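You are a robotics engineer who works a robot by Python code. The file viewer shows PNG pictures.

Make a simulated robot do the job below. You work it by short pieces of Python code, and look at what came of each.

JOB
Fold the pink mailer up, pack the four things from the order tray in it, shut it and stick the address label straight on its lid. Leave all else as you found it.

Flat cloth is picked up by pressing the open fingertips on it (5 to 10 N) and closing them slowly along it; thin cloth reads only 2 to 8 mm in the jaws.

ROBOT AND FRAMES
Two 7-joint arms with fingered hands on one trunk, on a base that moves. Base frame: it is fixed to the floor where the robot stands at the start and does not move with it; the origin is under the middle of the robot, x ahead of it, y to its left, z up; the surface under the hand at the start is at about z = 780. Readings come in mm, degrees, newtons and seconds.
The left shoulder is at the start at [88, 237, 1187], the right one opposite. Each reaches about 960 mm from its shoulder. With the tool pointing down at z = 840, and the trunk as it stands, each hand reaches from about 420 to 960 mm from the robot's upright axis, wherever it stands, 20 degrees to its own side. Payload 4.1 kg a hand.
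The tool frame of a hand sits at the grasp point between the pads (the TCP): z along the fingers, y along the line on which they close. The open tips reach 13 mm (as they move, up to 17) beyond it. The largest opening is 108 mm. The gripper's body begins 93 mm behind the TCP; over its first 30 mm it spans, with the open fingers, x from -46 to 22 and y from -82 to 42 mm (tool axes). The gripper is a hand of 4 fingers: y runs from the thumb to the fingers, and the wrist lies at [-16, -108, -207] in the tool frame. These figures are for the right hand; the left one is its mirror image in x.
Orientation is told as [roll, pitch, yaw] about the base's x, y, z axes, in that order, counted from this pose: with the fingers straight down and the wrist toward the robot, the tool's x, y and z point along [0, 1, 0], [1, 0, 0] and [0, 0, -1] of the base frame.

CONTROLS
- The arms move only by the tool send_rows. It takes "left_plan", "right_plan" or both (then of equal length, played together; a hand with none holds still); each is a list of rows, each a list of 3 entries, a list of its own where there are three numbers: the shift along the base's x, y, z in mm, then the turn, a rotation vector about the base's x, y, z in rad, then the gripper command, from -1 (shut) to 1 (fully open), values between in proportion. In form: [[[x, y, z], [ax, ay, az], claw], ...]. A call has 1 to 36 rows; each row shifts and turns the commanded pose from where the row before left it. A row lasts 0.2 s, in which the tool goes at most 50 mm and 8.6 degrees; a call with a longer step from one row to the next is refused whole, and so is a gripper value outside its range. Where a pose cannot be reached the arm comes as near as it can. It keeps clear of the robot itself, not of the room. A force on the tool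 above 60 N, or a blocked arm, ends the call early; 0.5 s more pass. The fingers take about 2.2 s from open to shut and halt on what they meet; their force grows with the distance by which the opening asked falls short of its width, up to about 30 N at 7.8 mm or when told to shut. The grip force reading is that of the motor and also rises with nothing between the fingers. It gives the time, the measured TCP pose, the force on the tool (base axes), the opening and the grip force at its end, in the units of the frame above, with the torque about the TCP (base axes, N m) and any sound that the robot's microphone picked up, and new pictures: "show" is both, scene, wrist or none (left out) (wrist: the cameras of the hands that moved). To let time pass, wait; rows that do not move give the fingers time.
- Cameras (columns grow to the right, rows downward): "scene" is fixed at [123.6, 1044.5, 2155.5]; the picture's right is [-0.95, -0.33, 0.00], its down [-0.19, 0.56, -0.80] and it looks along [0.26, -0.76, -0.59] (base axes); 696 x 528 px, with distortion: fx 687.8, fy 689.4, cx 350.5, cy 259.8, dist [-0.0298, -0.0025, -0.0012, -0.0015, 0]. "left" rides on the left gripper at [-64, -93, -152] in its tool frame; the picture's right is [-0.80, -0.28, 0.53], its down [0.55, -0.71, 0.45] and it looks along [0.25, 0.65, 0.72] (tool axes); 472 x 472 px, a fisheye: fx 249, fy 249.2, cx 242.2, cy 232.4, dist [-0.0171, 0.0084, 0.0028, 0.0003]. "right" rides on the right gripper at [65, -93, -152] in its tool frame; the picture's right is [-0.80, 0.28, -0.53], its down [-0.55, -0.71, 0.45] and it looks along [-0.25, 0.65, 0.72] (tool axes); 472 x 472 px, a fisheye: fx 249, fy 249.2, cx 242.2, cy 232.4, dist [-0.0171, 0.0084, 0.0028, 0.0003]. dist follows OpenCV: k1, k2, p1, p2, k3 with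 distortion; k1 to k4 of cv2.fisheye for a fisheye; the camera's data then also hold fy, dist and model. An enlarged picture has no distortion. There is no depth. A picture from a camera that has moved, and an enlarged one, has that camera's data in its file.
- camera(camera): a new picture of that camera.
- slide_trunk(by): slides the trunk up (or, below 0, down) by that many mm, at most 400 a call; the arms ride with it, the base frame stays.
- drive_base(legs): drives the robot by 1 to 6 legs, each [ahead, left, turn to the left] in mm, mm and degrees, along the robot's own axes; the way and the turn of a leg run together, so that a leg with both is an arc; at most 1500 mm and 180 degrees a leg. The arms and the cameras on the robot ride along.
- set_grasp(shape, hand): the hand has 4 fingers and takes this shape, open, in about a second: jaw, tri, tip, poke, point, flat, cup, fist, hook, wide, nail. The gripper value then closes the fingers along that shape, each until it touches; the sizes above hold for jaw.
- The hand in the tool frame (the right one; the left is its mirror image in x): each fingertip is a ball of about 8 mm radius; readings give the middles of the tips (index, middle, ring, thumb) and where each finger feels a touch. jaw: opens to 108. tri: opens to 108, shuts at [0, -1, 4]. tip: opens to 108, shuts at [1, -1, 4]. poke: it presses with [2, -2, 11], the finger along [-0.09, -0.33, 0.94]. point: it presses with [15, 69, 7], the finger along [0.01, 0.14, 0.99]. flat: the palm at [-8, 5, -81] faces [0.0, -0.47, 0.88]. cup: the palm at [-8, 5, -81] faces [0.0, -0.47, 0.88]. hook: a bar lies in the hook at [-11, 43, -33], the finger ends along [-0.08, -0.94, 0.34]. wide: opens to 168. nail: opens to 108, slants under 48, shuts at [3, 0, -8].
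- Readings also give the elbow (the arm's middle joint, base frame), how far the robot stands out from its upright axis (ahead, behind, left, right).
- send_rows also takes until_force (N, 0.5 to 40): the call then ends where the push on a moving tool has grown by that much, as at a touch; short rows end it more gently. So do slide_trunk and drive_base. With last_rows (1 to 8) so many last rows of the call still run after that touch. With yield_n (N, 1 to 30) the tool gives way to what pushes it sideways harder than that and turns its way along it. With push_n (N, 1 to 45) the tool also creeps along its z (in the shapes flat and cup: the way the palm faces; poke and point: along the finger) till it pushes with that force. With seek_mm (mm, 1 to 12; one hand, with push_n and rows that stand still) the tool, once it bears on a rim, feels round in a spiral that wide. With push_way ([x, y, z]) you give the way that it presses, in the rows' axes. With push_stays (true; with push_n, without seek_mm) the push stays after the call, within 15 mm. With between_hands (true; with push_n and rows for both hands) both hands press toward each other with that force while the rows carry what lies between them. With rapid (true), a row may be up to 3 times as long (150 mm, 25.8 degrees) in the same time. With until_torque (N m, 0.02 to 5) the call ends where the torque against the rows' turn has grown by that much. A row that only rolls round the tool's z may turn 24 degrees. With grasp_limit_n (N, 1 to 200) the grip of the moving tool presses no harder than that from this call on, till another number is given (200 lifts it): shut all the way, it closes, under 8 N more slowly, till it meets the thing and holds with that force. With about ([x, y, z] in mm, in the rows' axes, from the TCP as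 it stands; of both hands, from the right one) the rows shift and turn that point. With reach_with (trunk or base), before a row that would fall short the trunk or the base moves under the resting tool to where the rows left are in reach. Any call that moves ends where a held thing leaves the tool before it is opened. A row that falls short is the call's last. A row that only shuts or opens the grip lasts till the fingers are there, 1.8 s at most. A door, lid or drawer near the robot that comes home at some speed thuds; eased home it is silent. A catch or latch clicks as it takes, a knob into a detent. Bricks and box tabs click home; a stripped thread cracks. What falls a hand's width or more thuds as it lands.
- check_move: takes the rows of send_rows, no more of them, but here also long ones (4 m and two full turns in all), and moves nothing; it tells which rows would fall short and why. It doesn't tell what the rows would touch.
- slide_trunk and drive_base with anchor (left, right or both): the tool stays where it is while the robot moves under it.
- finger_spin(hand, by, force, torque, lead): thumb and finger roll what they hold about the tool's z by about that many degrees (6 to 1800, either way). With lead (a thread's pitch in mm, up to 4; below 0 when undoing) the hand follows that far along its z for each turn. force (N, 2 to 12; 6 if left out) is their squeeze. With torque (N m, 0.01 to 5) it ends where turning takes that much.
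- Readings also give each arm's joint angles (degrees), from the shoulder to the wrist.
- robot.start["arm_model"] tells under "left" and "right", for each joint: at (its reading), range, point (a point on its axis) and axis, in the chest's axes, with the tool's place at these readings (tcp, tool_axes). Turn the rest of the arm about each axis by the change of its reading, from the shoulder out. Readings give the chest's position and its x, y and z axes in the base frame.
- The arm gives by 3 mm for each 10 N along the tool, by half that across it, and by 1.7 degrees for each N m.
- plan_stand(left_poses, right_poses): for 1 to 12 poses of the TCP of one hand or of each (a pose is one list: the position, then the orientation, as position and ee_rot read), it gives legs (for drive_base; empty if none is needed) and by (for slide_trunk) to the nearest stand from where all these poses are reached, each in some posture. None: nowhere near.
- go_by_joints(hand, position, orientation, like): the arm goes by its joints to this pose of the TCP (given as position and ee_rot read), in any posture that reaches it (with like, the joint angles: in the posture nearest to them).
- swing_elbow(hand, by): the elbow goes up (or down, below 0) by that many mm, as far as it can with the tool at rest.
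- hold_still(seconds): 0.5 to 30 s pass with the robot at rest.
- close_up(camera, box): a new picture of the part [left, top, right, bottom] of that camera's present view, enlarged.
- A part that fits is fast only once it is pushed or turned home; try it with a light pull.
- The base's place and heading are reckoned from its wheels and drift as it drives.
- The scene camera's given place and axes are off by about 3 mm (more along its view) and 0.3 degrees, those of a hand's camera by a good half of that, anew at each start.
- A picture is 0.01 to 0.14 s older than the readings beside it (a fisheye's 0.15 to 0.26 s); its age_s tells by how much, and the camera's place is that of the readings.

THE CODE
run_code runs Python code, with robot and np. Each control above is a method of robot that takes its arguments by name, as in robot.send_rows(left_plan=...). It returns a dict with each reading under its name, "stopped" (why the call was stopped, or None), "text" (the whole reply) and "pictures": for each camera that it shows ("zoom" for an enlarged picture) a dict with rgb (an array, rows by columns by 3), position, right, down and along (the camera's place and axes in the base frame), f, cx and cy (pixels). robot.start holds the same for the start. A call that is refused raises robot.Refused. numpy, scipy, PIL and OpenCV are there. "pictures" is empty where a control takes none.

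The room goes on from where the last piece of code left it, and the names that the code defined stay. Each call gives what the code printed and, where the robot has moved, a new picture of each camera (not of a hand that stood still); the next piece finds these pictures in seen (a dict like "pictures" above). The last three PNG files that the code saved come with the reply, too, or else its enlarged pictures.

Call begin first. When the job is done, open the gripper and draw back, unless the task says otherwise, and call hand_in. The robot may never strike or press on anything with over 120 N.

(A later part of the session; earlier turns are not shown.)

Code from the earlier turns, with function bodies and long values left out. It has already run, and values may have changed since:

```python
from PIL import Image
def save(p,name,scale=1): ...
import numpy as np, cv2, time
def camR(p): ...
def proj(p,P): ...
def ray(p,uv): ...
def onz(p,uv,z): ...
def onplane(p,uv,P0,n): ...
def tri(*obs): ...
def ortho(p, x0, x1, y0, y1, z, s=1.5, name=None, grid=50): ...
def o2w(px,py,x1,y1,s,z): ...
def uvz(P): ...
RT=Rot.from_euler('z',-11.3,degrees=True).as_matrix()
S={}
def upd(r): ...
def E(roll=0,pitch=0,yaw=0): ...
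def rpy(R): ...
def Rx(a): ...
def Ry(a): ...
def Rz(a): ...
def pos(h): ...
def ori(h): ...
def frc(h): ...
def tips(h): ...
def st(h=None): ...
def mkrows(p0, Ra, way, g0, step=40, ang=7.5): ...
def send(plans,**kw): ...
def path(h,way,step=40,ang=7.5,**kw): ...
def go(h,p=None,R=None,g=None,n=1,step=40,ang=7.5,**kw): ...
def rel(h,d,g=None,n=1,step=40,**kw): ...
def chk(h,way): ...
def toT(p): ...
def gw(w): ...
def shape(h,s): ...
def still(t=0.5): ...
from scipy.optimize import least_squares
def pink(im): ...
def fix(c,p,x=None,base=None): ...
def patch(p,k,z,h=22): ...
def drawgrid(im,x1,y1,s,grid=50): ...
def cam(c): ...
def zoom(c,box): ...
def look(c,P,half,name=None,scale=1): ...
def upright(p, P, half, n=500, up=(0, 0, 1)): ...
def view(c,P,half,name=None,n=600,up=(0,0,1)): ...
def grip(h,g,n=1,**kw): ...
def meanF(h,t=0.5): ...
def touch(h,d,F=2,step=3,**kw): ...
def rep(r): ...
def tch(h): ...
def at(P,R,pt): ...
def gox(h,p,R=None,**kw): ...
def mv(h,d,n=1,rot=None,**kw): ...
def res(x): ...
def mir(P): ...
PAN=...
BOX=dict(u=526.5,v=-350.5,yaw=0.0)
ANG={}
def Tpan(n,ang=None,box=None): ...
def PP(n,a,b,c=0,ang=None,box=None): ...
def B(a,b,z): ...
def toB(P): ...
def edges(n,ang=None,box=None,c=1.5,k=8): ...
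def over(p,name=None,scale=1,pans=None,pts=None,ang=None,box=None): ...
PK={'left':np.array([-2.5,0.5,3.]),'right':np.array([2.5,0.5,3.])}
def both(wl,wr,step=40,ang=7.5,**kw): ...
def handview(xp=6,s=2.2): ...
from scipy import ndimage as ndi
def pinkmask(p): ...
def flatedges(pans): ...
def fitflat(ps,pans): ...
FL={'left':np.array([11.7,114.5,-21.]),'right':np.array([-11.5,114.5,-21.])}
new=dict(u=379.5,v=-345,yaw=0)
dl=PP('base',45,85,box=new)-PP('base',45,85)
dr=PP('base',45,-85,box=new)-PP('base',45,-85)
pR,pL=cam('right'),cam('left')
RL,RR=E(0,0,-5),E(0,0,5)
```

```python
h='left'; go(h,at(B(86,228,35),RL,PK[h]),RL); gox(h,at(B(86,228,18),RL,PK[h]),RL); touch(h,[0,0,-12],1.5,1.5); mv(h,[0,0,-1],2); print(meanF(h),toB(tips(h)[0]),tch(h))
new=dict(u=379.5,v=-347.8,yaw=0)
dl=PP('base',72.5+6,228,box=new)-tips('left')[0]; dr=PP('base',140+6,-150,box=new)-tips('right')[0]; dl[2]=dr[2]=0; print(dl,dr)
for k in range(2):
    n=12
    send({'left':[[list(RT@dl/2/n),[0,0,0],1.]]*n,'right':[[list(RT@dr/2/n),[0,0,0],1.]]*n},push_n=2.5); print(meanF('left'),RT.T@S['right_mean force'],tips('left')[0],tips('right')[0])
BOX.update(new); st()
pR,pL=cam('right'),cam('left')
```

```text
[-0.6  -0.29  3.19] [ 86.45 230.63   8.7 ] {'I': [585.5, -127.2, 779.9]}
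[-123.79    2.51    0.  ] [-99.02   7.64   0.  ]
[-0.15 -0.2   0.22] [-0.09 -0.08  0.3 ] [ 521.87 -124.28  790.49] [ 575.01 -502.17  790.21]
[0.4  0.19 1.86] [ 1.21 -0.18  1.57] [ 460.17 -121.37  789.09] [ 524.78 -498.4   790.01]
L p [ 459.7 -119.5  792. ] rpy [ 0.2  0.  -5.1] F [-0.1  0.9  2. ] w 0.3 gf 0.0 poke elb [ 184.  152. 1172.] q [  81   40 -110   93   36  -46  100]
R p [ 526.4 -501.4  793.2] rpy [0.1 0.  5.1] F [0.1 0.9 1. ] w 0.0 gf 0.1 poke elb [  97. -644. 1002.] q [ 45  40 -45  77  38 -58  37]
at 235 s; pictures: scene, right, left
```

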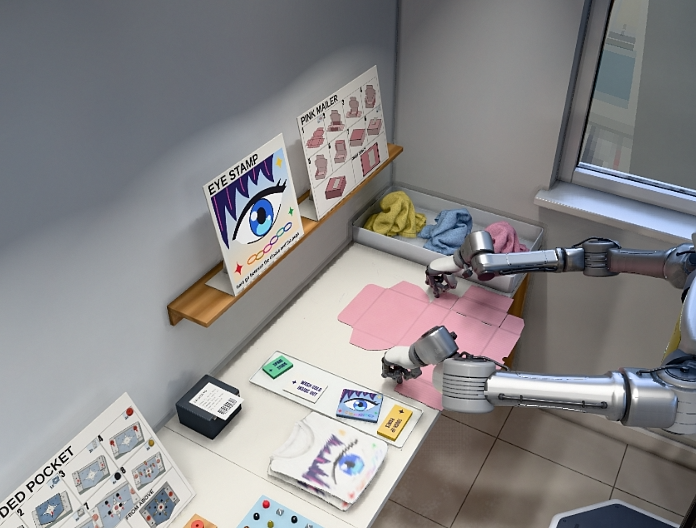

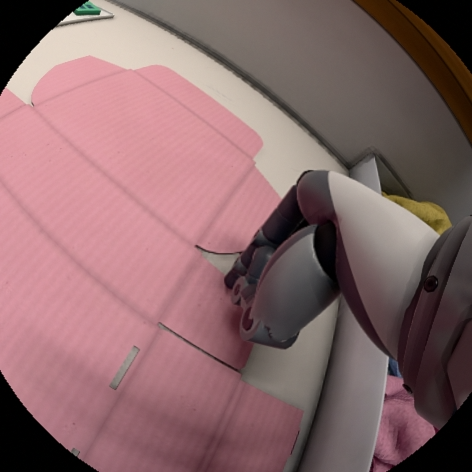

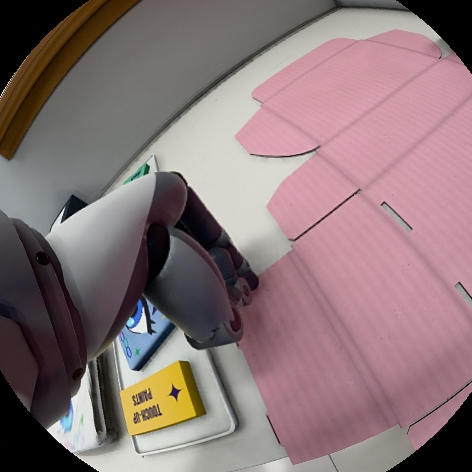

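```python
both([(pos('left')+[0,0,30],None),([400,-190,900],E(0,0,-10))],[(pos('right')+[0,0,30],None),([400,-500,900],E(0,0,10))]); still()
pR,pL=cam('right'),cam('left'); fitflat([pR,pL],PAN)
MCP={'I':(8,35,-86),'M':(-12,38,-86),'R':(-33,34,-88),'T':(8,-28,-108)}
CURL={'M':[(-11,37,-33),(-11,5,-34),(-10,-4,-51)],'R':[(-31,32,-38),(-29,3,-42),(-27,-7,-60)]}
CH={'poke':{'I':[(6,17,-39),(4,8,-13),(2.5,0.5,3)],**CURL,'T':[(12,-48,-58),(9,-21,-30),(6,-3,-45)]},
 'point':{'I':[(12,60,-45),(14,69,-17),(15.3,67,0)],'M':[(-11,30,-37),(-11,0,-44),(-11,-8,-62)],'R':[(-31,27,-41),(-29,-2,-50),(-27,-10,-68)],'T':[(12,-18,-55),(12,13,-30),(12,35,-29)]},
 'flat':{'I':[(10,75,-60),(12,94,-41),(13,104,-26)],'M':[(-12,78,-56),(-12,101,-37),(-11.5,114.5,-21)],'R':[(-34,72,-58),(-35,93,-40),(-36,106,-26)],'T':[(14,7,-70),(14,38,-45),(14,54,-30)]},
 ('jaw',108):{'I':[(8,52,-40),(8,60,-13),(8.5,61.5,4)],'M':[(-10,69,-45),(-10,70,-14),(-10,62,4)],'R':[(-31,64,-46),(-29,67,-18),(-28,62,0)],'T':[(0,-44,-56),(-4,-54,-21),(-6.5,-61,2)]},
 ('jaw',54):{'I':[(8,49,-39),(8,45,-11),(7.7,34,4)],'M':[(-10,60,-39),(-10,50,-11),(-9.7,35,4)],'R':[(-31,56,-42),(-29,48,-14),(-27,35.5,0)],'T':[(2,-47,-57),(0,-43,-20),(-2.7,-34.4,2.6)]},
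 ('jaw',0):{'I':[(8,30,-37),(8,19,-10),(8,8.5,4)],'M':[(-10,42,-35),(-10,24,-10),(-9.5,8.5,5)],'R':[(-31,38,-38),(-28,23,-14),(-26,9,0)],'T':[(4,-34,-54),(2,-19,-18),(0.5,-9.5,3.5)]},
 ('tip',108):{'I':[(5,55,-41),(2,61,-13),(0.5,62,4)],**CURL,'T':[(0,-44,-56),(-4,-54,-21),(-6.5,-60,2)]},
 ('tip',54):{'I':[(4,48,-39),(1,44,-11),(-.6,33.7,5.5)],**CURL,'T':[(2,-47,-57),(0,-43,-20),(-2.5,-35,3)]},
 ('tip',0):{'I':[(5,30,-37),(2,19,-10),(1,9,5)],**CURL,'T':[(4,-34,-54),(2,-19,-18),(1,-9,5)]}}
def hand_spheres(h,sh,w=108):
    if sh in CH: ch={k:np.array(v,float) for k,v in CH[sh].items()}
    else:
        a,b,t=((0,54,w/54) if w<54 else (54,108,(w-54)/54)); ch={k:np.array(CH[sh,a][k])*(1-t)+np.array(CH[sh,b][k])*t for k in 'IMRT'}
    C=[]
    for k in 'IMRT':
        P=[np.array(MCP[k],float)]+list(ch[k]); rr=[14,11.5,9,7.7] if k=='T' else [10,8.5,7.5,7.2]
        for i in range(3):
            for t in np.linspace(0,1,7)[1:]: C.append((P[i]*(1-t)+P[i+1]*t,rr[i]*(1-t)+rr[i+1]*t,k+str(i+1) if not(i==2 and t>0.6) else k+'tip'))
        if k!='T':
            Q=np.array([-14+(P[0][0]+12)*.7,-50,-122])
            for t in np.linspace(0,1,10): C.append((P[0]*(1-t)+Q*t,11+5*t,'palm'))
    C+=[(np.array([-16,-62,-145.]),36,'flange'),(np.array([-16,-85,-176.]),42,'flange'),(np.array([-16,-108,-207.]),55,'wrist'),(np.array([65,-100,-160.]),26,'cam'),(np.array([35,-90,-160.]),18,'cam')]
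    P=np.array([c[0] for c in C]); 
    if h=='left': P[:,0]*=-1
    return P,np.array([c[1] for c in C]),[c[2] for c in C]
def pdist(n,W,ang=None,box=None):
    T=Tpan(n,ang,box); L=(W-T[:3,3])@T[:3,:3]; P=np.array(PAN[n][3],float); Q=np.roll(P,-1,0); D=Q-P
    X=L[:,None,:2]-P[None]; t=np.clip((X*D).sum(-1)/(D*D).sum(-1),0,1); d=np.linalg.norm(X-t[...,None]*D,axis=-1).min(1)
    cr=((P[None,:,1]>L[:,None,1])!=(Q[None,:,1]>L[:,None,1]))&(L[:,None,0]<P[None,:,0]+(L[:,None,1]-P[None,:,1])*D[None,:,0]/(D[None,:,1]+1e-12))
    d[cr.sum(1)%2==1]=0
    return np.hypot(d,L[:,2])-1.5
def bdist(W,lo,hi): return np.linalg.norm(np.maximum(np.maximum(np.array(lo)-W,W-np.array(hi)),0),axis=1)
OBS={'table':([328,-950,750],[915,1500,780]),'bin':([330,-900,780],[900,-630,850]),'shelf':([790,-900,1060],[915,205,1450]),'wall':([912,-1000,0],[1000,1500,2000]),'tray':([355,-58,780],[820,85,790])}
def clear(h,p,R,sh=None,w=None,ang=None,box=None,lim=8,skip=()):
    sh=sh or S[h+'_shape']; w=S[h+'_gripper_width'] if w is None else w
    P,r_,nm=hand_spheres(h,sh,w); W=np.array(p)+P@R.T; out={}
    for n in list(PAN)+list(OBS):
        if n in skip: continue
        d=(pdist(n,W,ang,box) if n in PAN else bdist(W,*OBS[n]))-r_; i=d.argmin()
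        if d[i]<lim: out[n]=(nm[i],round(float(d[i]),1))
    return out
def handdist(pl,Rl,shl,pr,Rr,shr,wl=108,wr=108):
    A,ra,na=hand_spheres('left',shl,wl);Bq,rb,nb=hand_spheres('right',shr,wr); d=np.linalg.norm((pl+A@Rl.T)[:,None]-(pr+Bq@Rr.T)[None],axis=-1)-ra[:,None]-rb[None]
    i,j=np.unravel_index(d.argmin(),d.shape); return round(float(d[i,j]),1),na[i],nb[j]
RL=E(0,0,-65); pl_=at(B(45,5,12),RL,PK['left'])
way=[]
for th,pi in [(-12,-48),(0,-48),(20,-45),(45,-38),(70,-28),(90,-20),(110,-12),(130,-5)]:
    R=E(0,pi,0); tip=PP('front',-76.5-50,0,-9,ang={'front':th}); p=at(tip,R,FL['right']); way.append((p,R))
    print(th,p,clear('right',p,R,'flat',ang={'front':max(th,0)}),handdist(pl_,RL,'poke',p,R,'flat'))
print(chk('left',[(pl_,RL)])); print(chk('right',[([150,-380,860],E(0,-48,0)),(way[0][0]+[-40,0,0],way[0][1])]+way))
```

```text
fit {'u': 388.8, 'v': -348.9, 'yaw': -0.8} 353 1.06
-12 [ 204.28 -335.76  663.16] {} (150.6, 'T2', 'Mtip')
0 [ 201.31 -335.72  673.36] {'front': ('M3', -0.2)} (149.1, 'T2', 'Mtip')
20 [ 196.15 -335.71  694.33] {'front': ('Mtip', 0.3)} (142.6, 'T2', 'Mtip')
45 [ 193.3  -335.83  723.45] {'front': ('Mtip', 0.3)} (128.4, 'T1', 'Mtip')
70 [ 195.52 -336.05  753.11] {'front': ('Mtip', 0.3)} (109.9, 'T1', 'Mtip')
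90 [ 202.91 -336.27  772.61] {'front': ('Mtip', 0.3)} (93.6, 'T1', 'Mtip')
110 [ 213.33 -336.51  787.22] {'front': ('Mtip', 0.3)} (78.0, 'T2', 'Mtip')
130 [ 225.33 -336.74  794.69] {'front': ('Mtip', 0.3)} (64.5, 'T2', 'Mtip')
every row is in reach
left fingertips at the last pose, as now bent (base frame): [[359.0, -424.0, 792.0], [370.0, -417.0, 845.0], [386.0, -410.0, 854.0], [355.0, -421.0, 840.0]]
every row is in reach
right fingertips at the last pose, as now bent (base frame): [[154.0, -368.0, 792.0], [144.0, -379.0, 846.0], [136.0, -395.0, 854.0], [147.0, -364.0, 839.0]]
at 238 s; pictures: scene, right, left
```

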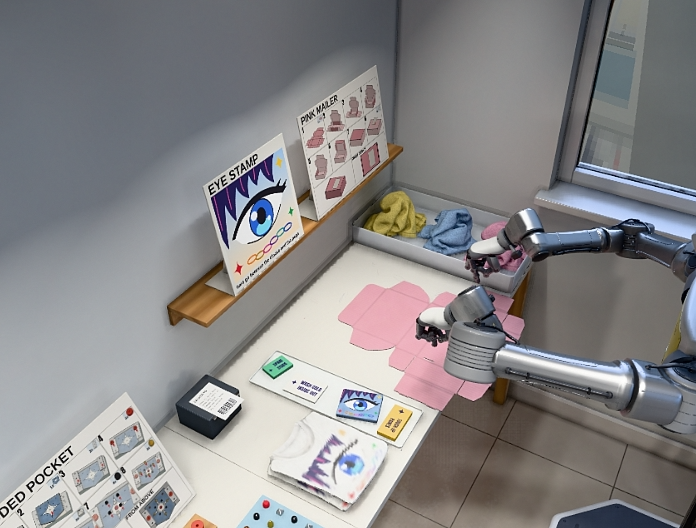

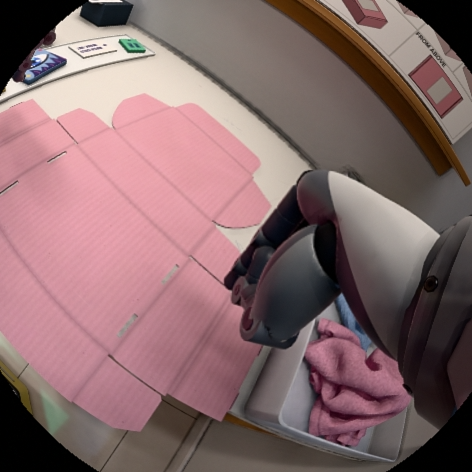

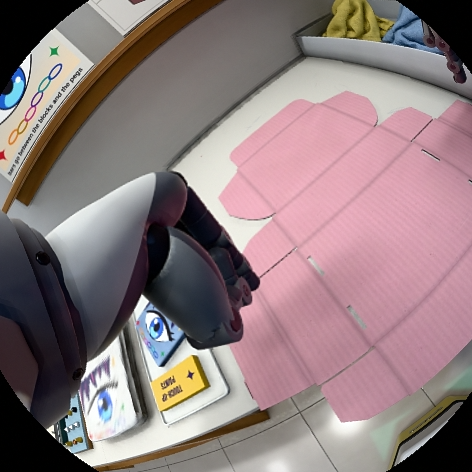

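```python
def hold(h,P,R,pt,N=10,up=25):
    go(h,at(P+[0,0,up+9],R,pt),R); gox(h,at(P+[0,0,15],R,pt),R); touch(h,[0,0,-14],2,1.5)
    for i in range(4):
        F=meanF(h)[2]
        if abs(F-N)<2: break
        mv(h,[0,0,-np.clip((N-F)*0.4,-4,4)],2)
    print('hold',h,round(F,1),toB(pos(h)+ori(h)@pt),tch(h))
go('right',[200,-470,900],E(0,-20,0)); shape('right','flat')
hold('left',B(45,5,3),RL,PK['left'],10)
path('right',[([130,-400,800],E(0,-48,0)),(way[0][0]+[-55,0,0],way[0][1])]); st()
gox('right',way[0][0],way[0][1]); 
def arc(h,ways,log=None,step=12):
    for w in ways:
        r=go(h,w[0],w[1],step=step,ang=4); F=meanF(h); print(F,tch(h),log() if log else '')
        if r['stopped'] or np.linalg.norm(F)>12: break
arc('right',way[1:4]); print(meanF('left'))
```

```text
extra {'right hand out of reach, approached as far as the arm can': 'row 6 (row 6: joint 3, 4 at its end (1 is at the shoulder); short by 24.0 mm and 3.0 degrees)'}
hold left 9.9 [46.39  5.9  11.  ] {'I': [433.2, -347.0, 783.8]}
L p [ 437.4 -343.   794.6] rpy [  0.1  -0.1 -64.8] F [ 0.5 -1.  11.5] w 0.3 gf 0.1 poke elb [ 200.  -68. 1221.] q [  98    8 -141   66   56   12   70]
R p [ 147.  -334.7  665.2] rpy [  0.2 -47.9  -0.2] F [-0.6 -0.1 -0.3] w 103.9 gf 0.1 flat elb [ -63. -644.  883.] q [  20   35 -101   93  -67  -93  125]
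[ 0.1  -0.21  0.05] None 
[-0.37 -0.68 -2.83] {'M': [260.7, -346.7, 795.5]} 
[-2.87 -0.65 -4.02] {'M': [270.8, -347.5, 816.1]} 
[-2.71  4.84 21.85]
at 261 s; pictures: scene, right, left
```

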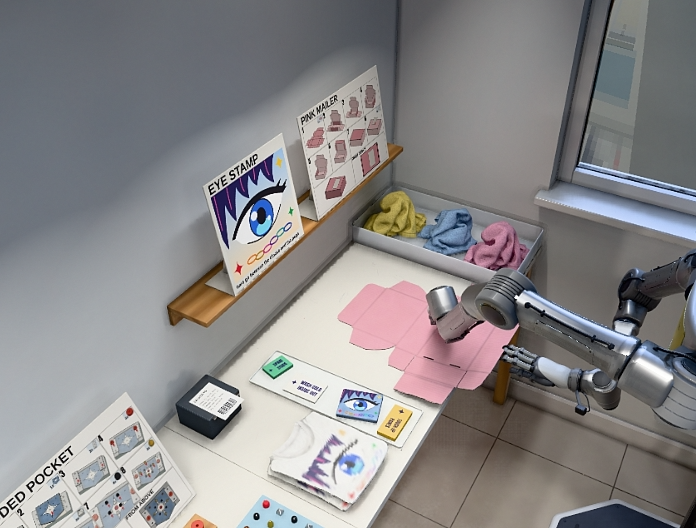

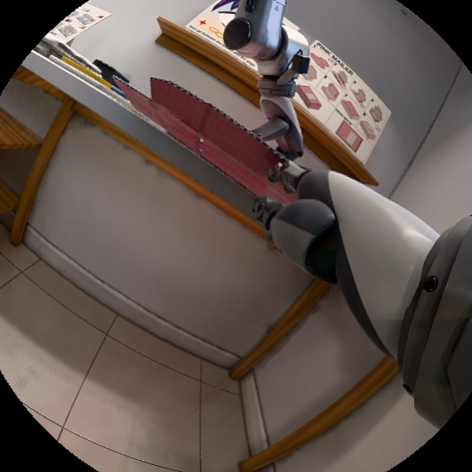

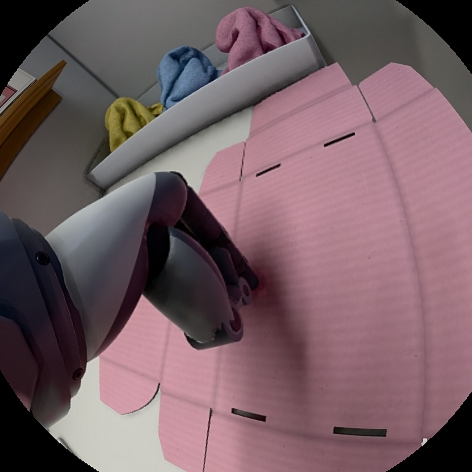

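```python
st()
ANG['front']=30
z=view('right',B(-76,60,0),150,n=700); a=over(z,pans=['base','front','feL','feR','sideL'])
z=look('scene',B(-40,0,0),170); b=over(z,pans=['base','front','feL','feR','sideL','inL','back'])
Image.fromarray(a).save('a.png');Image.fromarray(b).save('b.png')
```

```text
L p [ 437.3 -341.6  798.8] rpy [  0.   -0.3 -64.8] F [-3.9  6.6 22.9] w 0.3 gf 0.1 poke elb [ 197.  -69. 1225.] q [  98    8 -141   66   56   12   70]
R p [ 191.2 -335.6  721.9] rpy [  0.2 -38.1  -0.2] F [-2.4 -1.4 -3.2] w 103.9 gf 0.0 flat elb [ -26. -668.  921.] q [ 26  40 -97 109 -52 -88 114]
at 261 s; pictures: a.png, b.png
```

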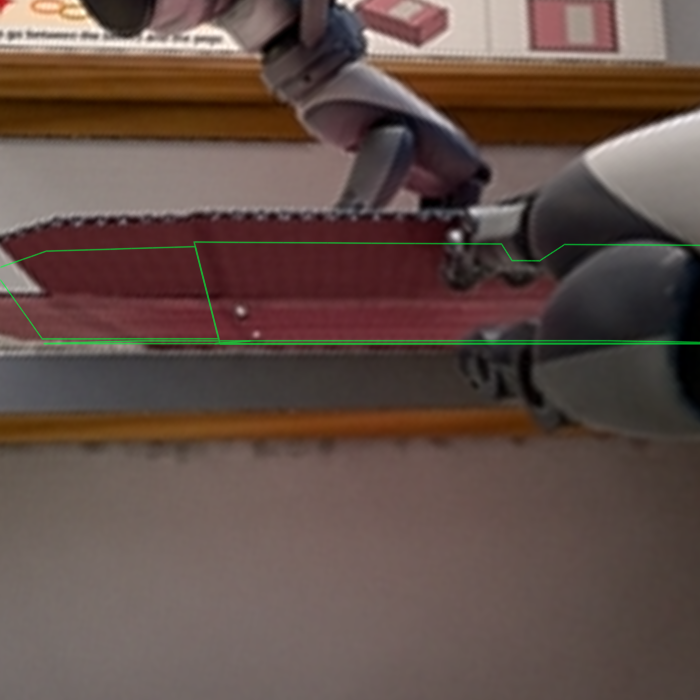

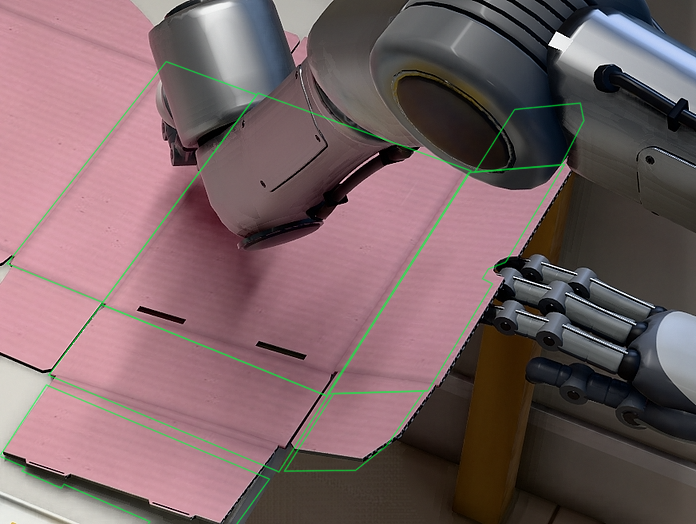

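```python
arc('right',[way[2],way[1],way[0]])
z=view('right',B(-76,60,0),120,n=600); ANG['front']=5; over(z,'a.png',pans=['base','front','feL','feR','sideL'])
mv('left',[0,0,25],2)
fitflat([cam('left')],['back','beL','beR','inR','sideR'])
hold('left',B(-22,0,3),RL,PK['left'],12)
way=[]
for th,pi in [(-12,-48),(0,-48),(20,-45),(45,-38),(70,-28),(90,-20),(105,-14),(120,-8),(130,-5)]:
    R=E(0,pi,0); tip=PP('front',-76.5-50,0,-9,ang={'front':th}); p=at(tip,R,FL['right']); way.append((p,R))
    print(th,handdist(pos('left'),RL,'poke',p,R,'flat'),clear('left',pos('left'),RL,ang={'front':th},lim=15))
arc('right',way[1:6],log=lambda:RT.T@S['left_mean force'])
```

```text
[-0.3  -0.06 -3.05] {'M': [264.3, -347.1, 798.5]} 
[-0.18  0.17 -0.24] None 
[-0.28 -0.02 -0.28] None 
fit {'u': 392.3, 'v': -350.7, 'yaw': -1.0} 44 0.57
hold left 11.0 [-22.69  -0.79  11.19] {'I': [367.2, -354.7, 782.6]}
-12 (90.5, 'Itip', 'Mtip') {'base': ('Itip', 1.0), 'table': ('Itip', 4.0)}
0 (87.5, 'T2', 'Mtip') {'base': ('Itip', 1.0), 'table': ('Itip', 4.0)}
20 (79.8, 'T2', 'Mtip') {'base': ('Itip', 1.0), 'table': ('Itip', 4.0)}
45 (65.2, 'T2', 'Mtip') {'base': ('Itip', 1.0), 'table': ('Itip', 4.0)}
70 (46.8, 'T2', 'Mtip') {'base': ('Itip', 1.0), 'table': ('Itip', 4.0)}
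90 (31.6, 'T2', 'Mtip') {'base': ('Itip', 1.0), 'front': ('T1', 11.0), 'table': ('Itip', 4.0)}
105 (19.6, 'T2', 'Itip') {'base': ('Itip', 1.0), 'front': ('T1', -6.4), 'table': ('Itip', 4.0)}
120 (8.2, 'T2', 'Itip') {'base': ('Itip', 1.0), 'front': ('T2', -10.5), 'table': ('Itip', 4.0)}
130 (2.1, 'T2', 'Itip') {'base': ('Itip', 1.0), 'front': ('T3', -8.5), 'table': ('Itip', 4.0)}
[-0.02  0.23 -0.19] None [ 0.07  1.76 11.85]
[-0.79  0.09 -5.16] {'M': [271.1, -348.5, 789.7]} [-0.69  1.37 11.32]
[-2.58 -0.43 -8.3 ] {'M': [282.0, -348.6, 807.5]} [ 0.72  1.38 16.1 ]
[-3.12  0.56 -2.91] {'M': [299.7, -341.8, 841.2]} [ 1.75 -0.54 11.7 ]
[-3.28  1.54  2.55] {'M': [315.9, -346.6, 841.5]} [ 1.33 -2.31  5.39]
at 281 s; pictures: scene, right, left, a.png
```

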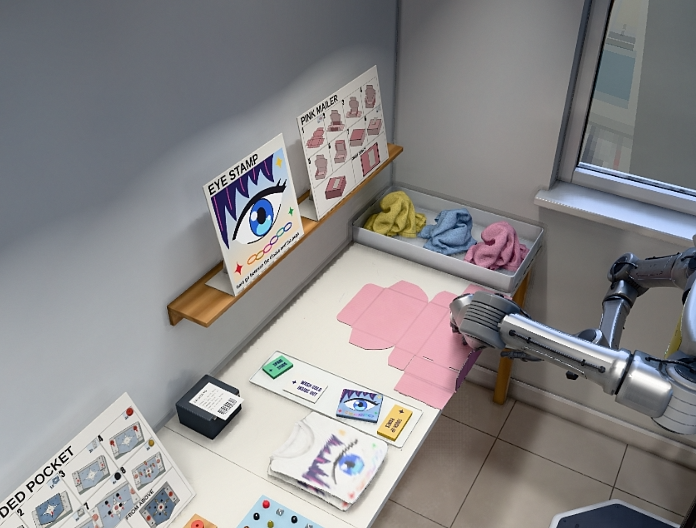

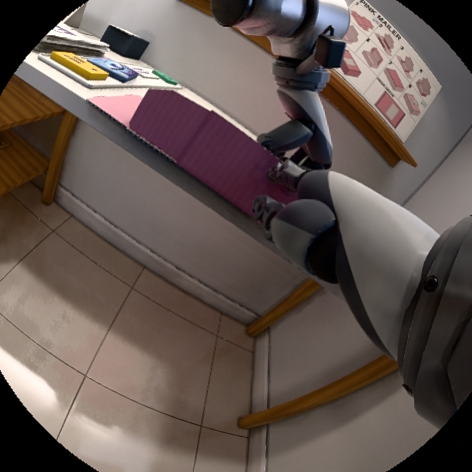

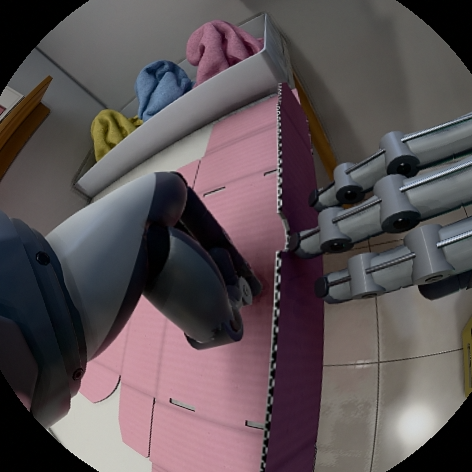

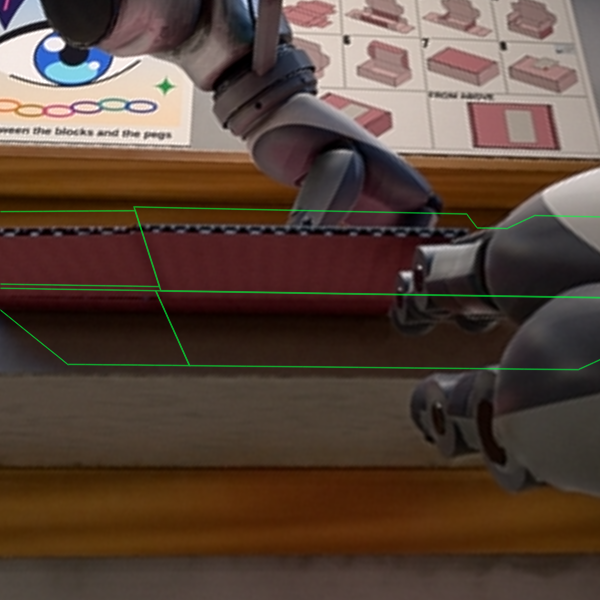

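```python
path('right',[(pos('right')+[-25,0,-8],None),(pos('right')+[-60,0,-8],None)],step=8); still(1); print(tch('right'))
mv('left',[0,0,40],3); go('left',[440,-250,900],E(0,0,-50)); still()
pL=cam('left'); fitflat([pL],['back','beL','beR','inR','sideR','inL','wR','wL'])
ANG['front']=50
over(pL,'a.png',2); 
z=look('scene',B(-40,0,0),170); over(z,'b.png')
```

```text
None
fit {'u': 391.7, 'v': -351.0, 'yaw': -0.2} 116 0.75
at 288 s; pictures: scene, right, left, a.png, b.png
```

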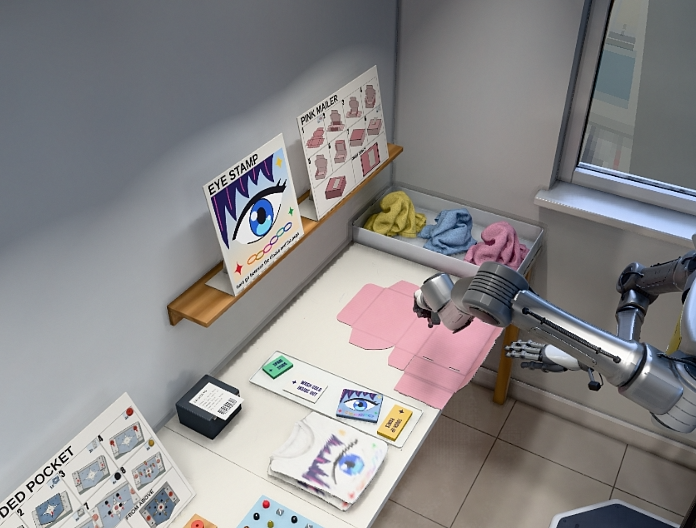

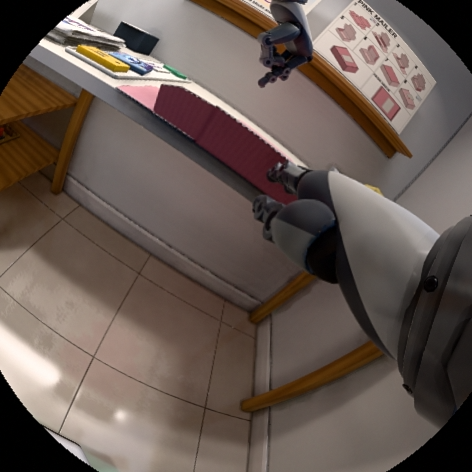

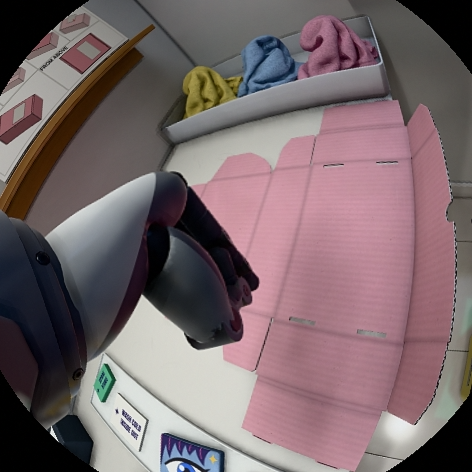

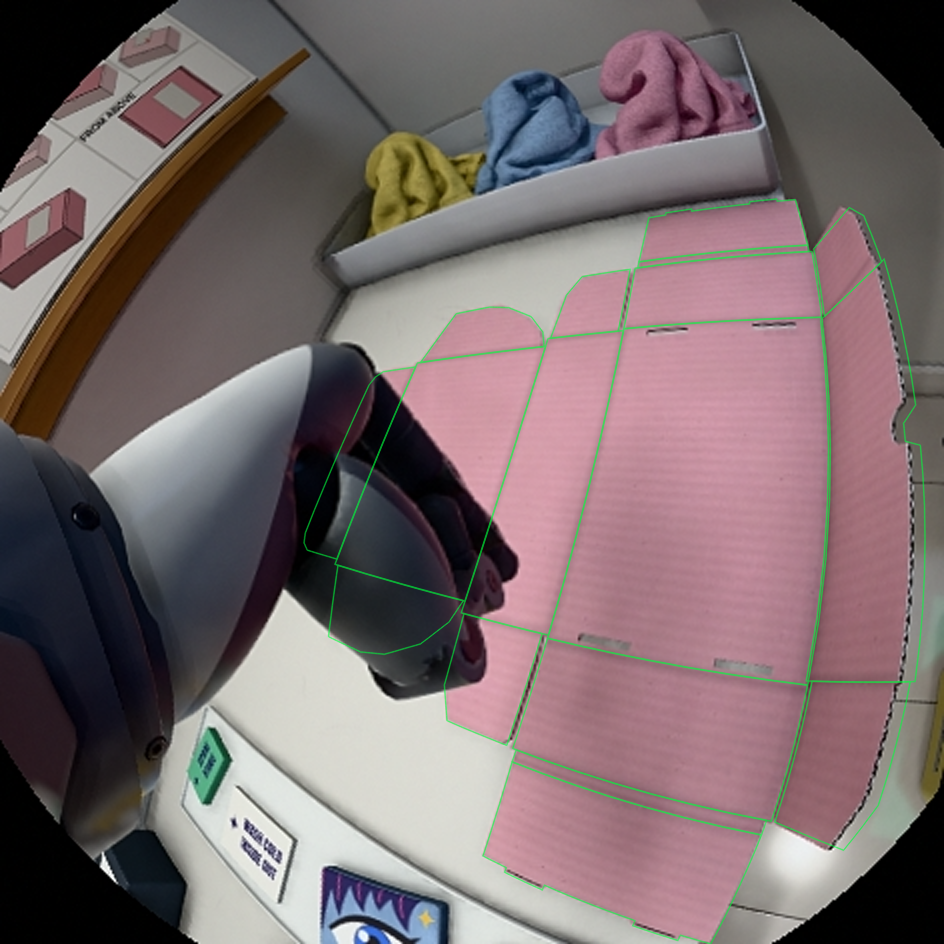

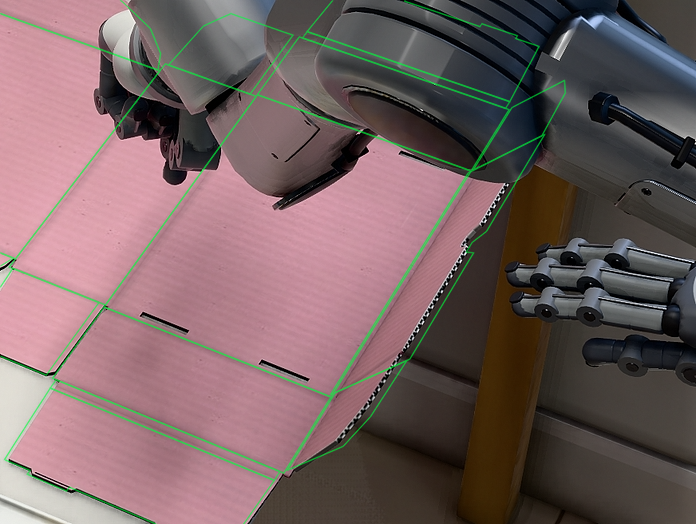

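```python
ANG['front']=56
RL=E(0,0,-72); Ph=B(30,-25,3)
print(chk('left',[(at(Ph+[0,0,9],RL,PK['left']),RL)]))
def fway(lst,b=-25,r_=55):
    out=[]
    for th,pi in lst:
        R=E(0,pi,0); tip=PP('front',-76.5-r_,b,-9,ang={'front':th}); out.append((at(tip,R,FL['right']),R))
    return out
lst=[(45,-25),(60,-25),(75,-22),(90,-18),(102,-12),(113,-8),(123,-4)]
way=fway(lst)
for (th,pi),(p,R) in zip(lst,way): print(th,clear('right',p,R,ang={'front':th}),clear('left',at(Ph+[0,0,9],RL,PK['left']),RL,ang={'front':th},lim=15,skip=['base','table']),handdist(at(Ph+[0,0,9],RL,PK['left']),RL,'poke',p,R,'flat'))
hold('left',Ph,RL,PK['left'],15)
gox('right',way[0][0],way[0][1])
arc('right',way[1:],log=lambda:RT.T@S['left_mean force'],step=8)
ANG['front']=123; over(cam('left'),'a.png',2)
```

```text
every row is in reach
left fingertips at the last pose, as now bent (base frame): [[340.0, -449.0, 792.0], [350.0, -444.0, 845.0], [368.0, -438.0, 854.0], [335.0, -446.0, 840.0]]
45 {'front': ('Mtip', 0.3)} {} (121.2, 'T2', 'Mtip')
60 {'front': ('Mtip', 0.3)} {} (109.7, 'T2', 'Mtip')
75 {'front': ('Mtip', 0.3)} {} (96.9, 'T2', 'Mtip')
90 {'front': ('Mtip', 0.3)} {} (83.5, 'T2', 'Mtip')
102 {'front': ('Mtip', 0.3)} {} (72.8, 'T2', 'Mtip')
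113 {'front': ('Mtip', 0.3)} {} (63.3, 'T2', 'Mtip')
123 {'front': ('Mtip', 0.3)} {} (55.3, 'T2', 'Mtip')
hold left 14.9 [ 30.71 -25.45  11.4 ] {'I': [419.1, -378.0, 783.5]}
[-0.5   0.16 -0.08] None [-3.65  4.46 16.3 ]
[-2.2  -0.07 -1.6 ] {'M': [302.3, -378.0, 837.6]} [-1.1   3.84 16.97]
[-2.61  0.92 -1.18] {'M': [316.9, -381.1, 845.9]} [ 2.75 -2.65 14.01]
[-2.74  0.05  1.67] {'M': [327.3, -373.0, 845.0]} [ 0.96 -2.16  9.41]
[-2.51 -0.76  3.23] {'M': [337.8, -371.0, 836.5]} [ 2.   -2.39  8.99]
[-1.9  -1.08  4.21] {'M': [345.7, -371.1, 833.9]} [ 1.37 -2.85  8.79]
at 307 s; pictures: scene, right, left, a.png
```

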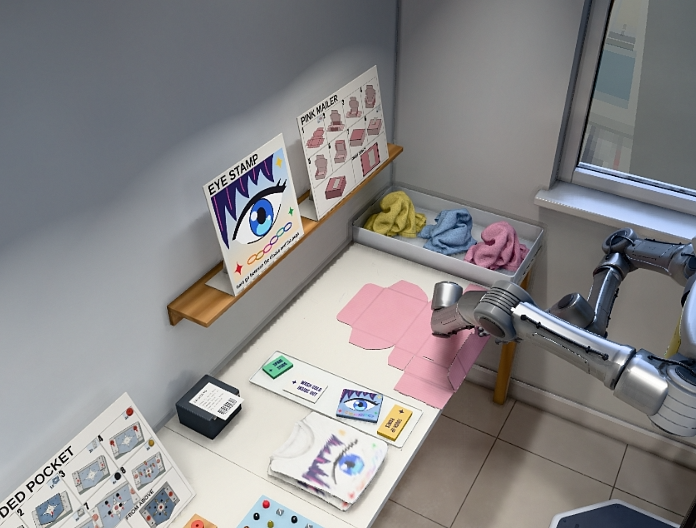

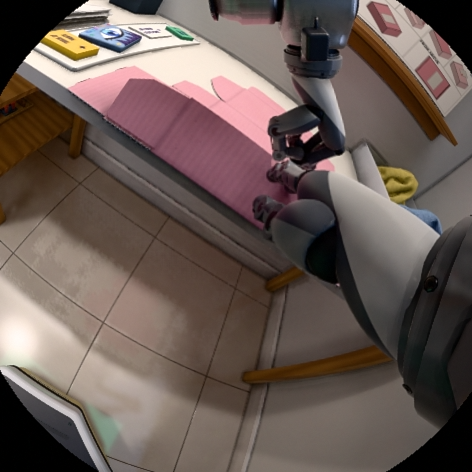

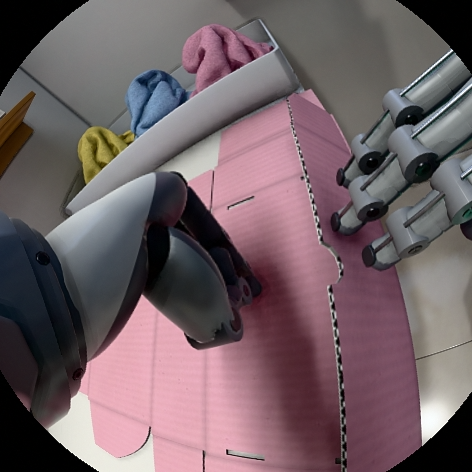

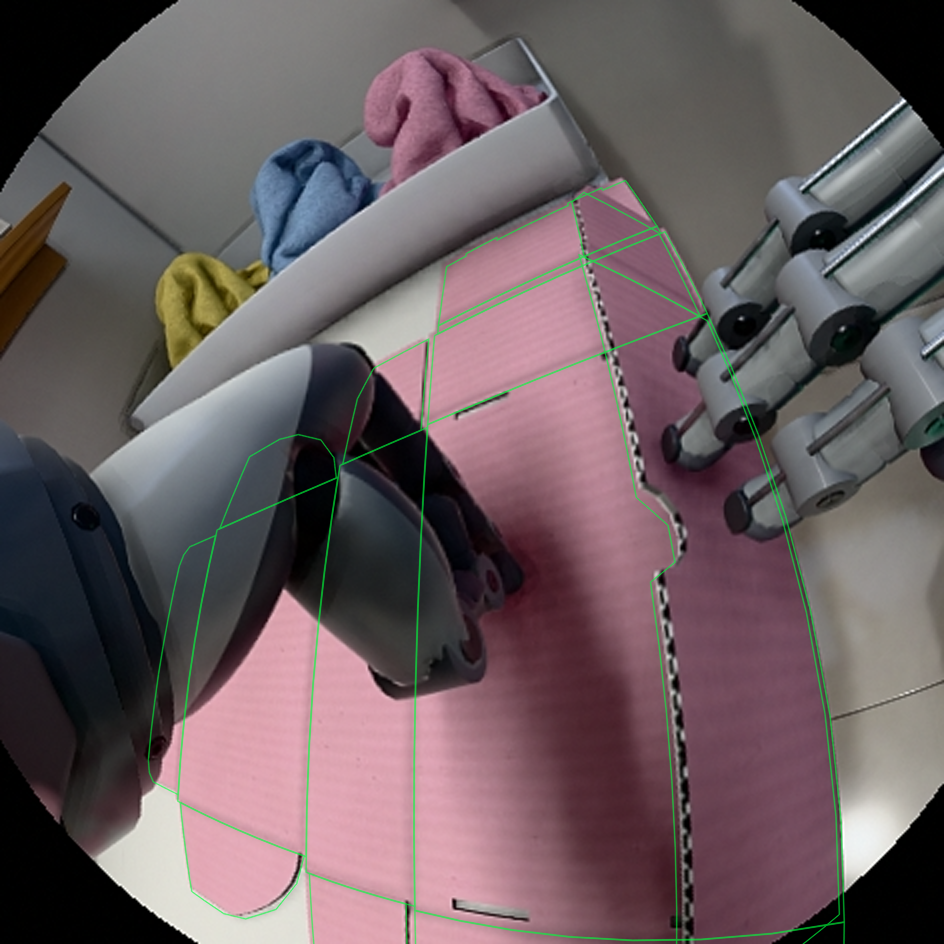

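```python
path('right',[way[5],way[4],way[3],(way[2][0]+[-10,0,0],way[2][1])],step=10); still(2); print(tch('right'))
ANG['front']=90; z=view('left',B(-76,0,40),130,n=800); over(z,'a.png',pans=['base','front','feL','feR'])
```

```text
None
at 311 s; pictures: scene, right, a.png
```

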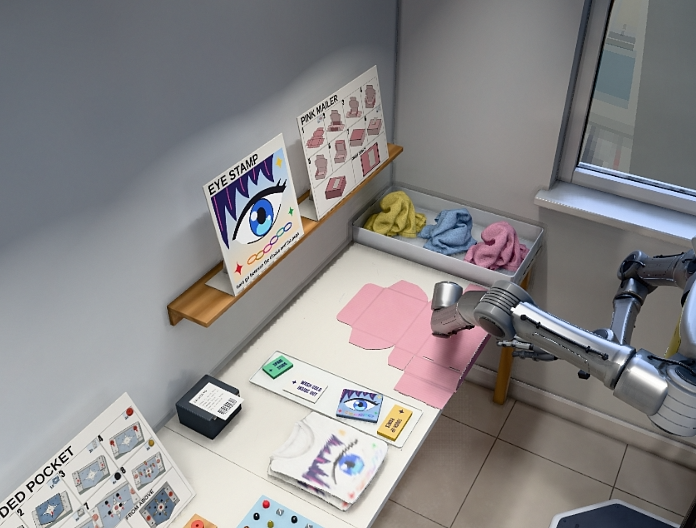

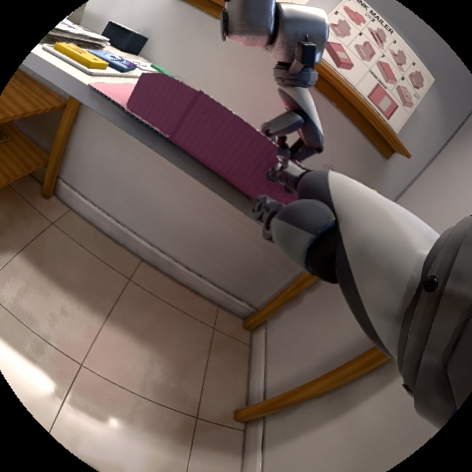

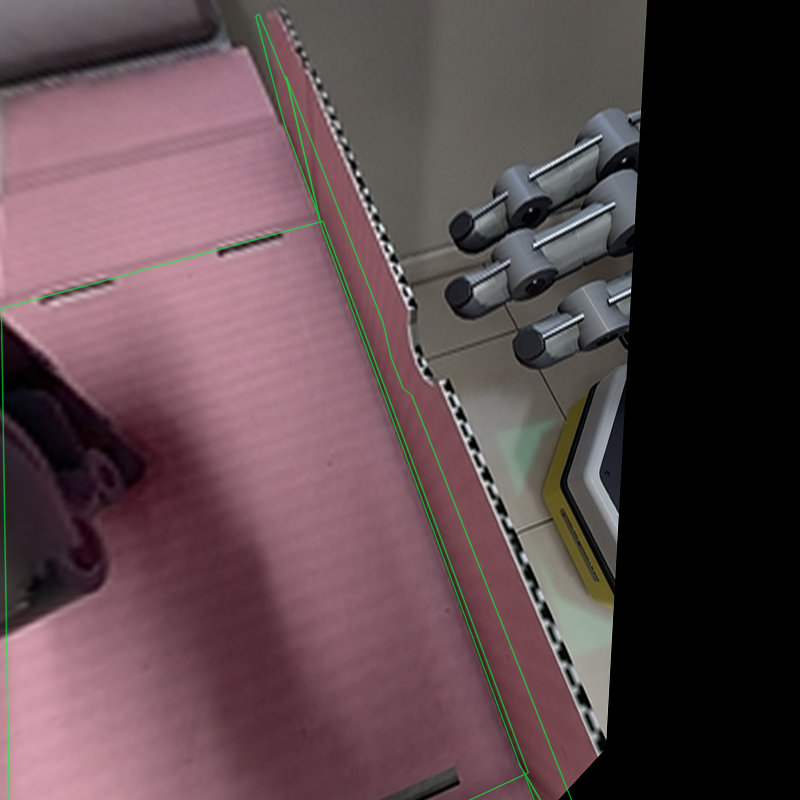

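```python
def solve(obs,keys,prior=0.02):
    # obs: (pic,panel,(a,b),pixel) for a point, or (pic,panel,((a,b),(a,b)),pixel) for a point on a line
    def setx(x):
        an=dict(ANG);bx=dict(BOX)
        for k,v in zip(keys,x): (bx if k in('u','v','yaw','pitch','roll','z') else an)[k]=float(v)
        return an,bx
    def res(x):
        an,bx=setx(x); out=[]
        for o in obs:
            p,n,g,px=o[:4]; c=o[4] if len(o)>4 else 1.5; o_,d=ray(p,px)
            if np.ndim(g)==1:
                P=PP(n,g[0],g[1],c,an,bx); out+=list(np.cross(P-o_,d))
            else:
                P=PP(n,*g[0],c,an,bx);Q=PP(n,*g[1],c,an,bx); nn=np.cross(Q-P,d); out.append((P-o_)@nn/np.linalg.norm(nn))
        return np.r_[out,(x-x0)*prior]
    x0=np.array([BOX.get(k,781.5 if k=='z' else 0) if k in('u','v','yaw','pitch','roll','z') else ANG.get(k,0) for k in keys],float)
    s=least_squares(res,x0); an,bx=setx(s.x); ANG.update(an);BOX.update(bx)
    print({k:round(float(v),1) for k,v in zip(keys,s.x)},'res',np.abs(s.fun[:-len(keys)]).max().round(1))
FE=((-146.5,-100),(-146.5,100))
solve([(z,'front',FE,(441,385)),(z,'front',FE,(575,690)),(z,'front',FE,(340,150))],['front'])
way=fway([(80,-20),(95,-15),(110,-8),(123,-2),(130,2),(136,5)])
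print(clear('right',*way[-1],ang={'front':136}),clear('left',pos('left'),ori('left'),ang={'front':136},lim=15,skip=['base','table']),handdist(pos('left'),ori('left'),'poke',*way[-1],'flat'))
arc('right',way,log=lambda:RT.T@S['left_mean force'],step=8); still(1)
path('right',way[::-1][1:]+[(way[0][0]+[-15,0,0],way[0][1])],step=10); still(2)
ANG['front']=90; z=view('left',B(-76,0,40),130,n=700); over(z,'a.png',pans=['base','front','feL','feR'])
```

```text
{'front': 83.4} res 0.6
{'front': ('Mtip', 0.3)} {} (45.2, 'T2', 'Mtip')
[ 0.04  0.41 -0.01] None [ 0.92 -2.71  9.37]
[-0.86  0.16 -0.15] {'M': [319.9, -374.2, 837.1]} [ 0.29 -0.97  8.72]
[-1.79 -0.02  0.75] {'M': [334.6, -376.0, 840.4]} [ 1.33 -1.49  8.14]
[-2.05 -0.03  2.26] {'M': [347.0, -374.3, 833.6]} [ 1.02 -1.97  8.32]
[-2.04  0.54  3.3 ] {'M': [351.7, -379.1, 829.6]} [ 0.92 -1.67  8.55]
[-2.65  0.49  4.3 ] {'M': [357.7, -379.8, 824.7]} [ 0.97 -1.18  7.9 ]
at 325 s; pictures: scene, right, a.png
```

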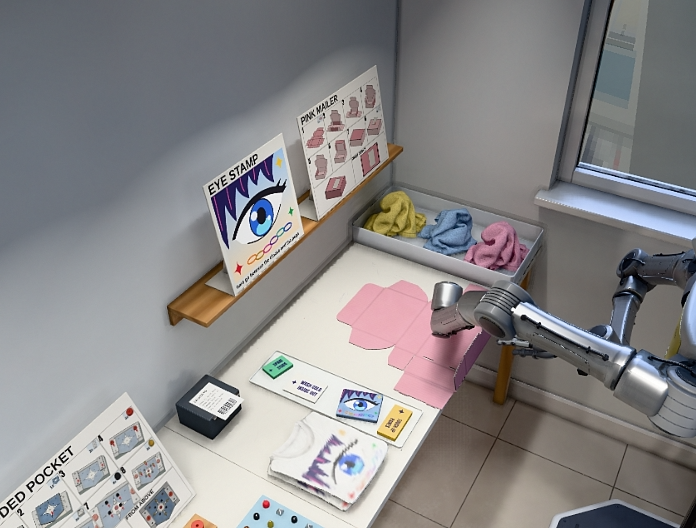

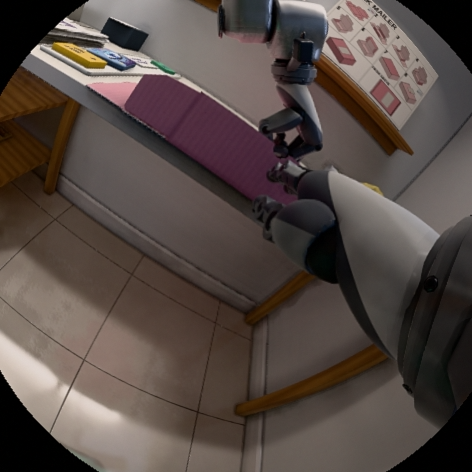

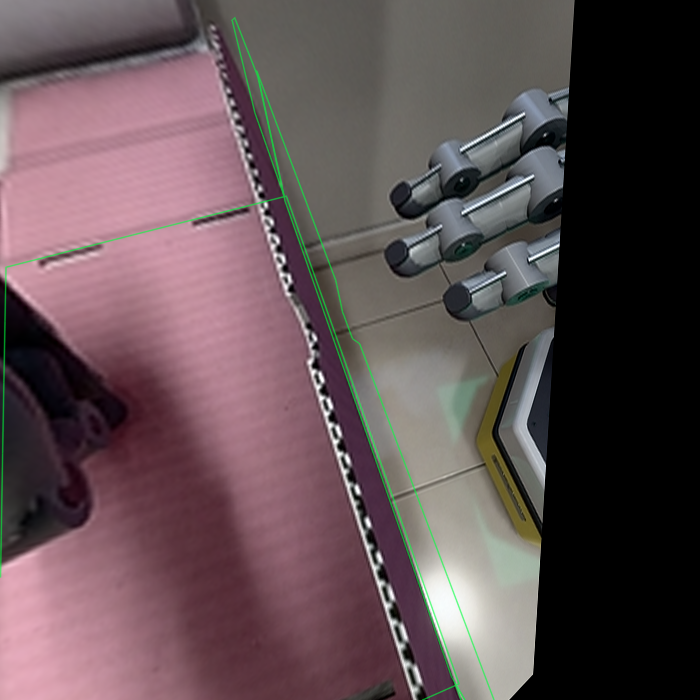

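```python
solve([(z,'front',FE,(308,365)),(z,'front',FE,(405,670)),(z,'front',FE,(250,190))],['front'])
still(20); z=view('left',B(-76,0,40),130,n=600); over(z,'a.png',pans=['base','front','feL','feR'])
```

```text
{'front': 103.0} res 0.8
at 345 s; pictures: scene, a.png
```

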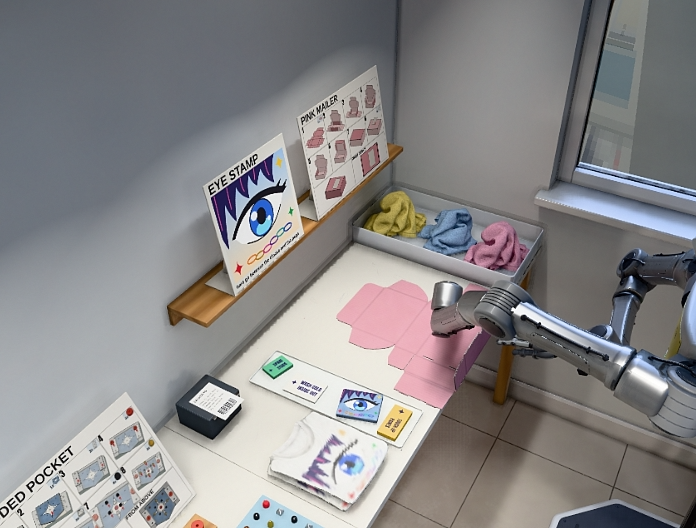

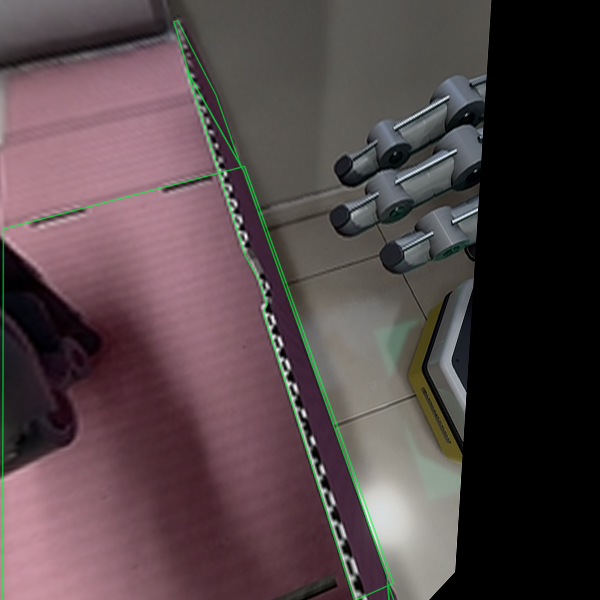

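```python
ANG['front']=103
mv('left',[0,0,40],3); go('left',[420,-200,900],E(0,0,-70)); shape('left','point')
go('right',pos('right')+[0,0,110],E(0,0,0)); shape('right','tip')
TI={'left':np.array([-0.5,62,4.]),'right':np.array([0.5,62,4.])}
R=E(0,-10,0); p0=at(B(-35,12,25),R,TI['right'])
for d in range(0,40,4):
    c=clear('right',p0-[d,0,0],R,lim=3)
    if c: print(d,c); break
go('right',p0+[0,0,80],R); gox('right',p0,R); mv('right',[-(d+3+19),0,0],12); print(tch('right')); mv('right',[15,0,0],3); mv('right',[0,0,90],4)
go('right',[250,-480,900],E(0,0,0)); still()
BOX['u']-=19; pL,pR=cam('left'),cam('right'); fitflat([pL,pR],['back','beL','beR','inR','inL','wR','wL','flap'])
over(pL,'a.png',1.6); st()
```

```text
extra {'right hand out of reach, approached as far as the arm can': 'row 3 (row 3: joint 4, 6 at its end (1 is at the shoulder); short by 9.0 mm and 2.0 degrees)'}
0 {'front': ('M1', -7.7)}
{'M': [302.0, -349.4, 820.1]}
fit {'u': 362.9, 'v': -346.8, 'yaw': 6.3} 329 0.74
L p [ 417.8 -197.6  899.2] rpy [  0.1  -0.1 -69.8] F [-0.4  0.7  0. ] w 0.3 gf 0.1 point elb [ 184.   90. 1313.] q [ 107   36 -136   86   20   18   86]
R p [ 247.1 -480.5  900.3] rpy [-0.2 -0.2  0.3] F [ 0.1 -0.1  0.1] w 101.2 gf 0.0 tip elb [ -54. -618.  854.] q [  16   27  -14  140   18 -111   34]
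at 362 s; pictures: scene, right, left, a.png
```

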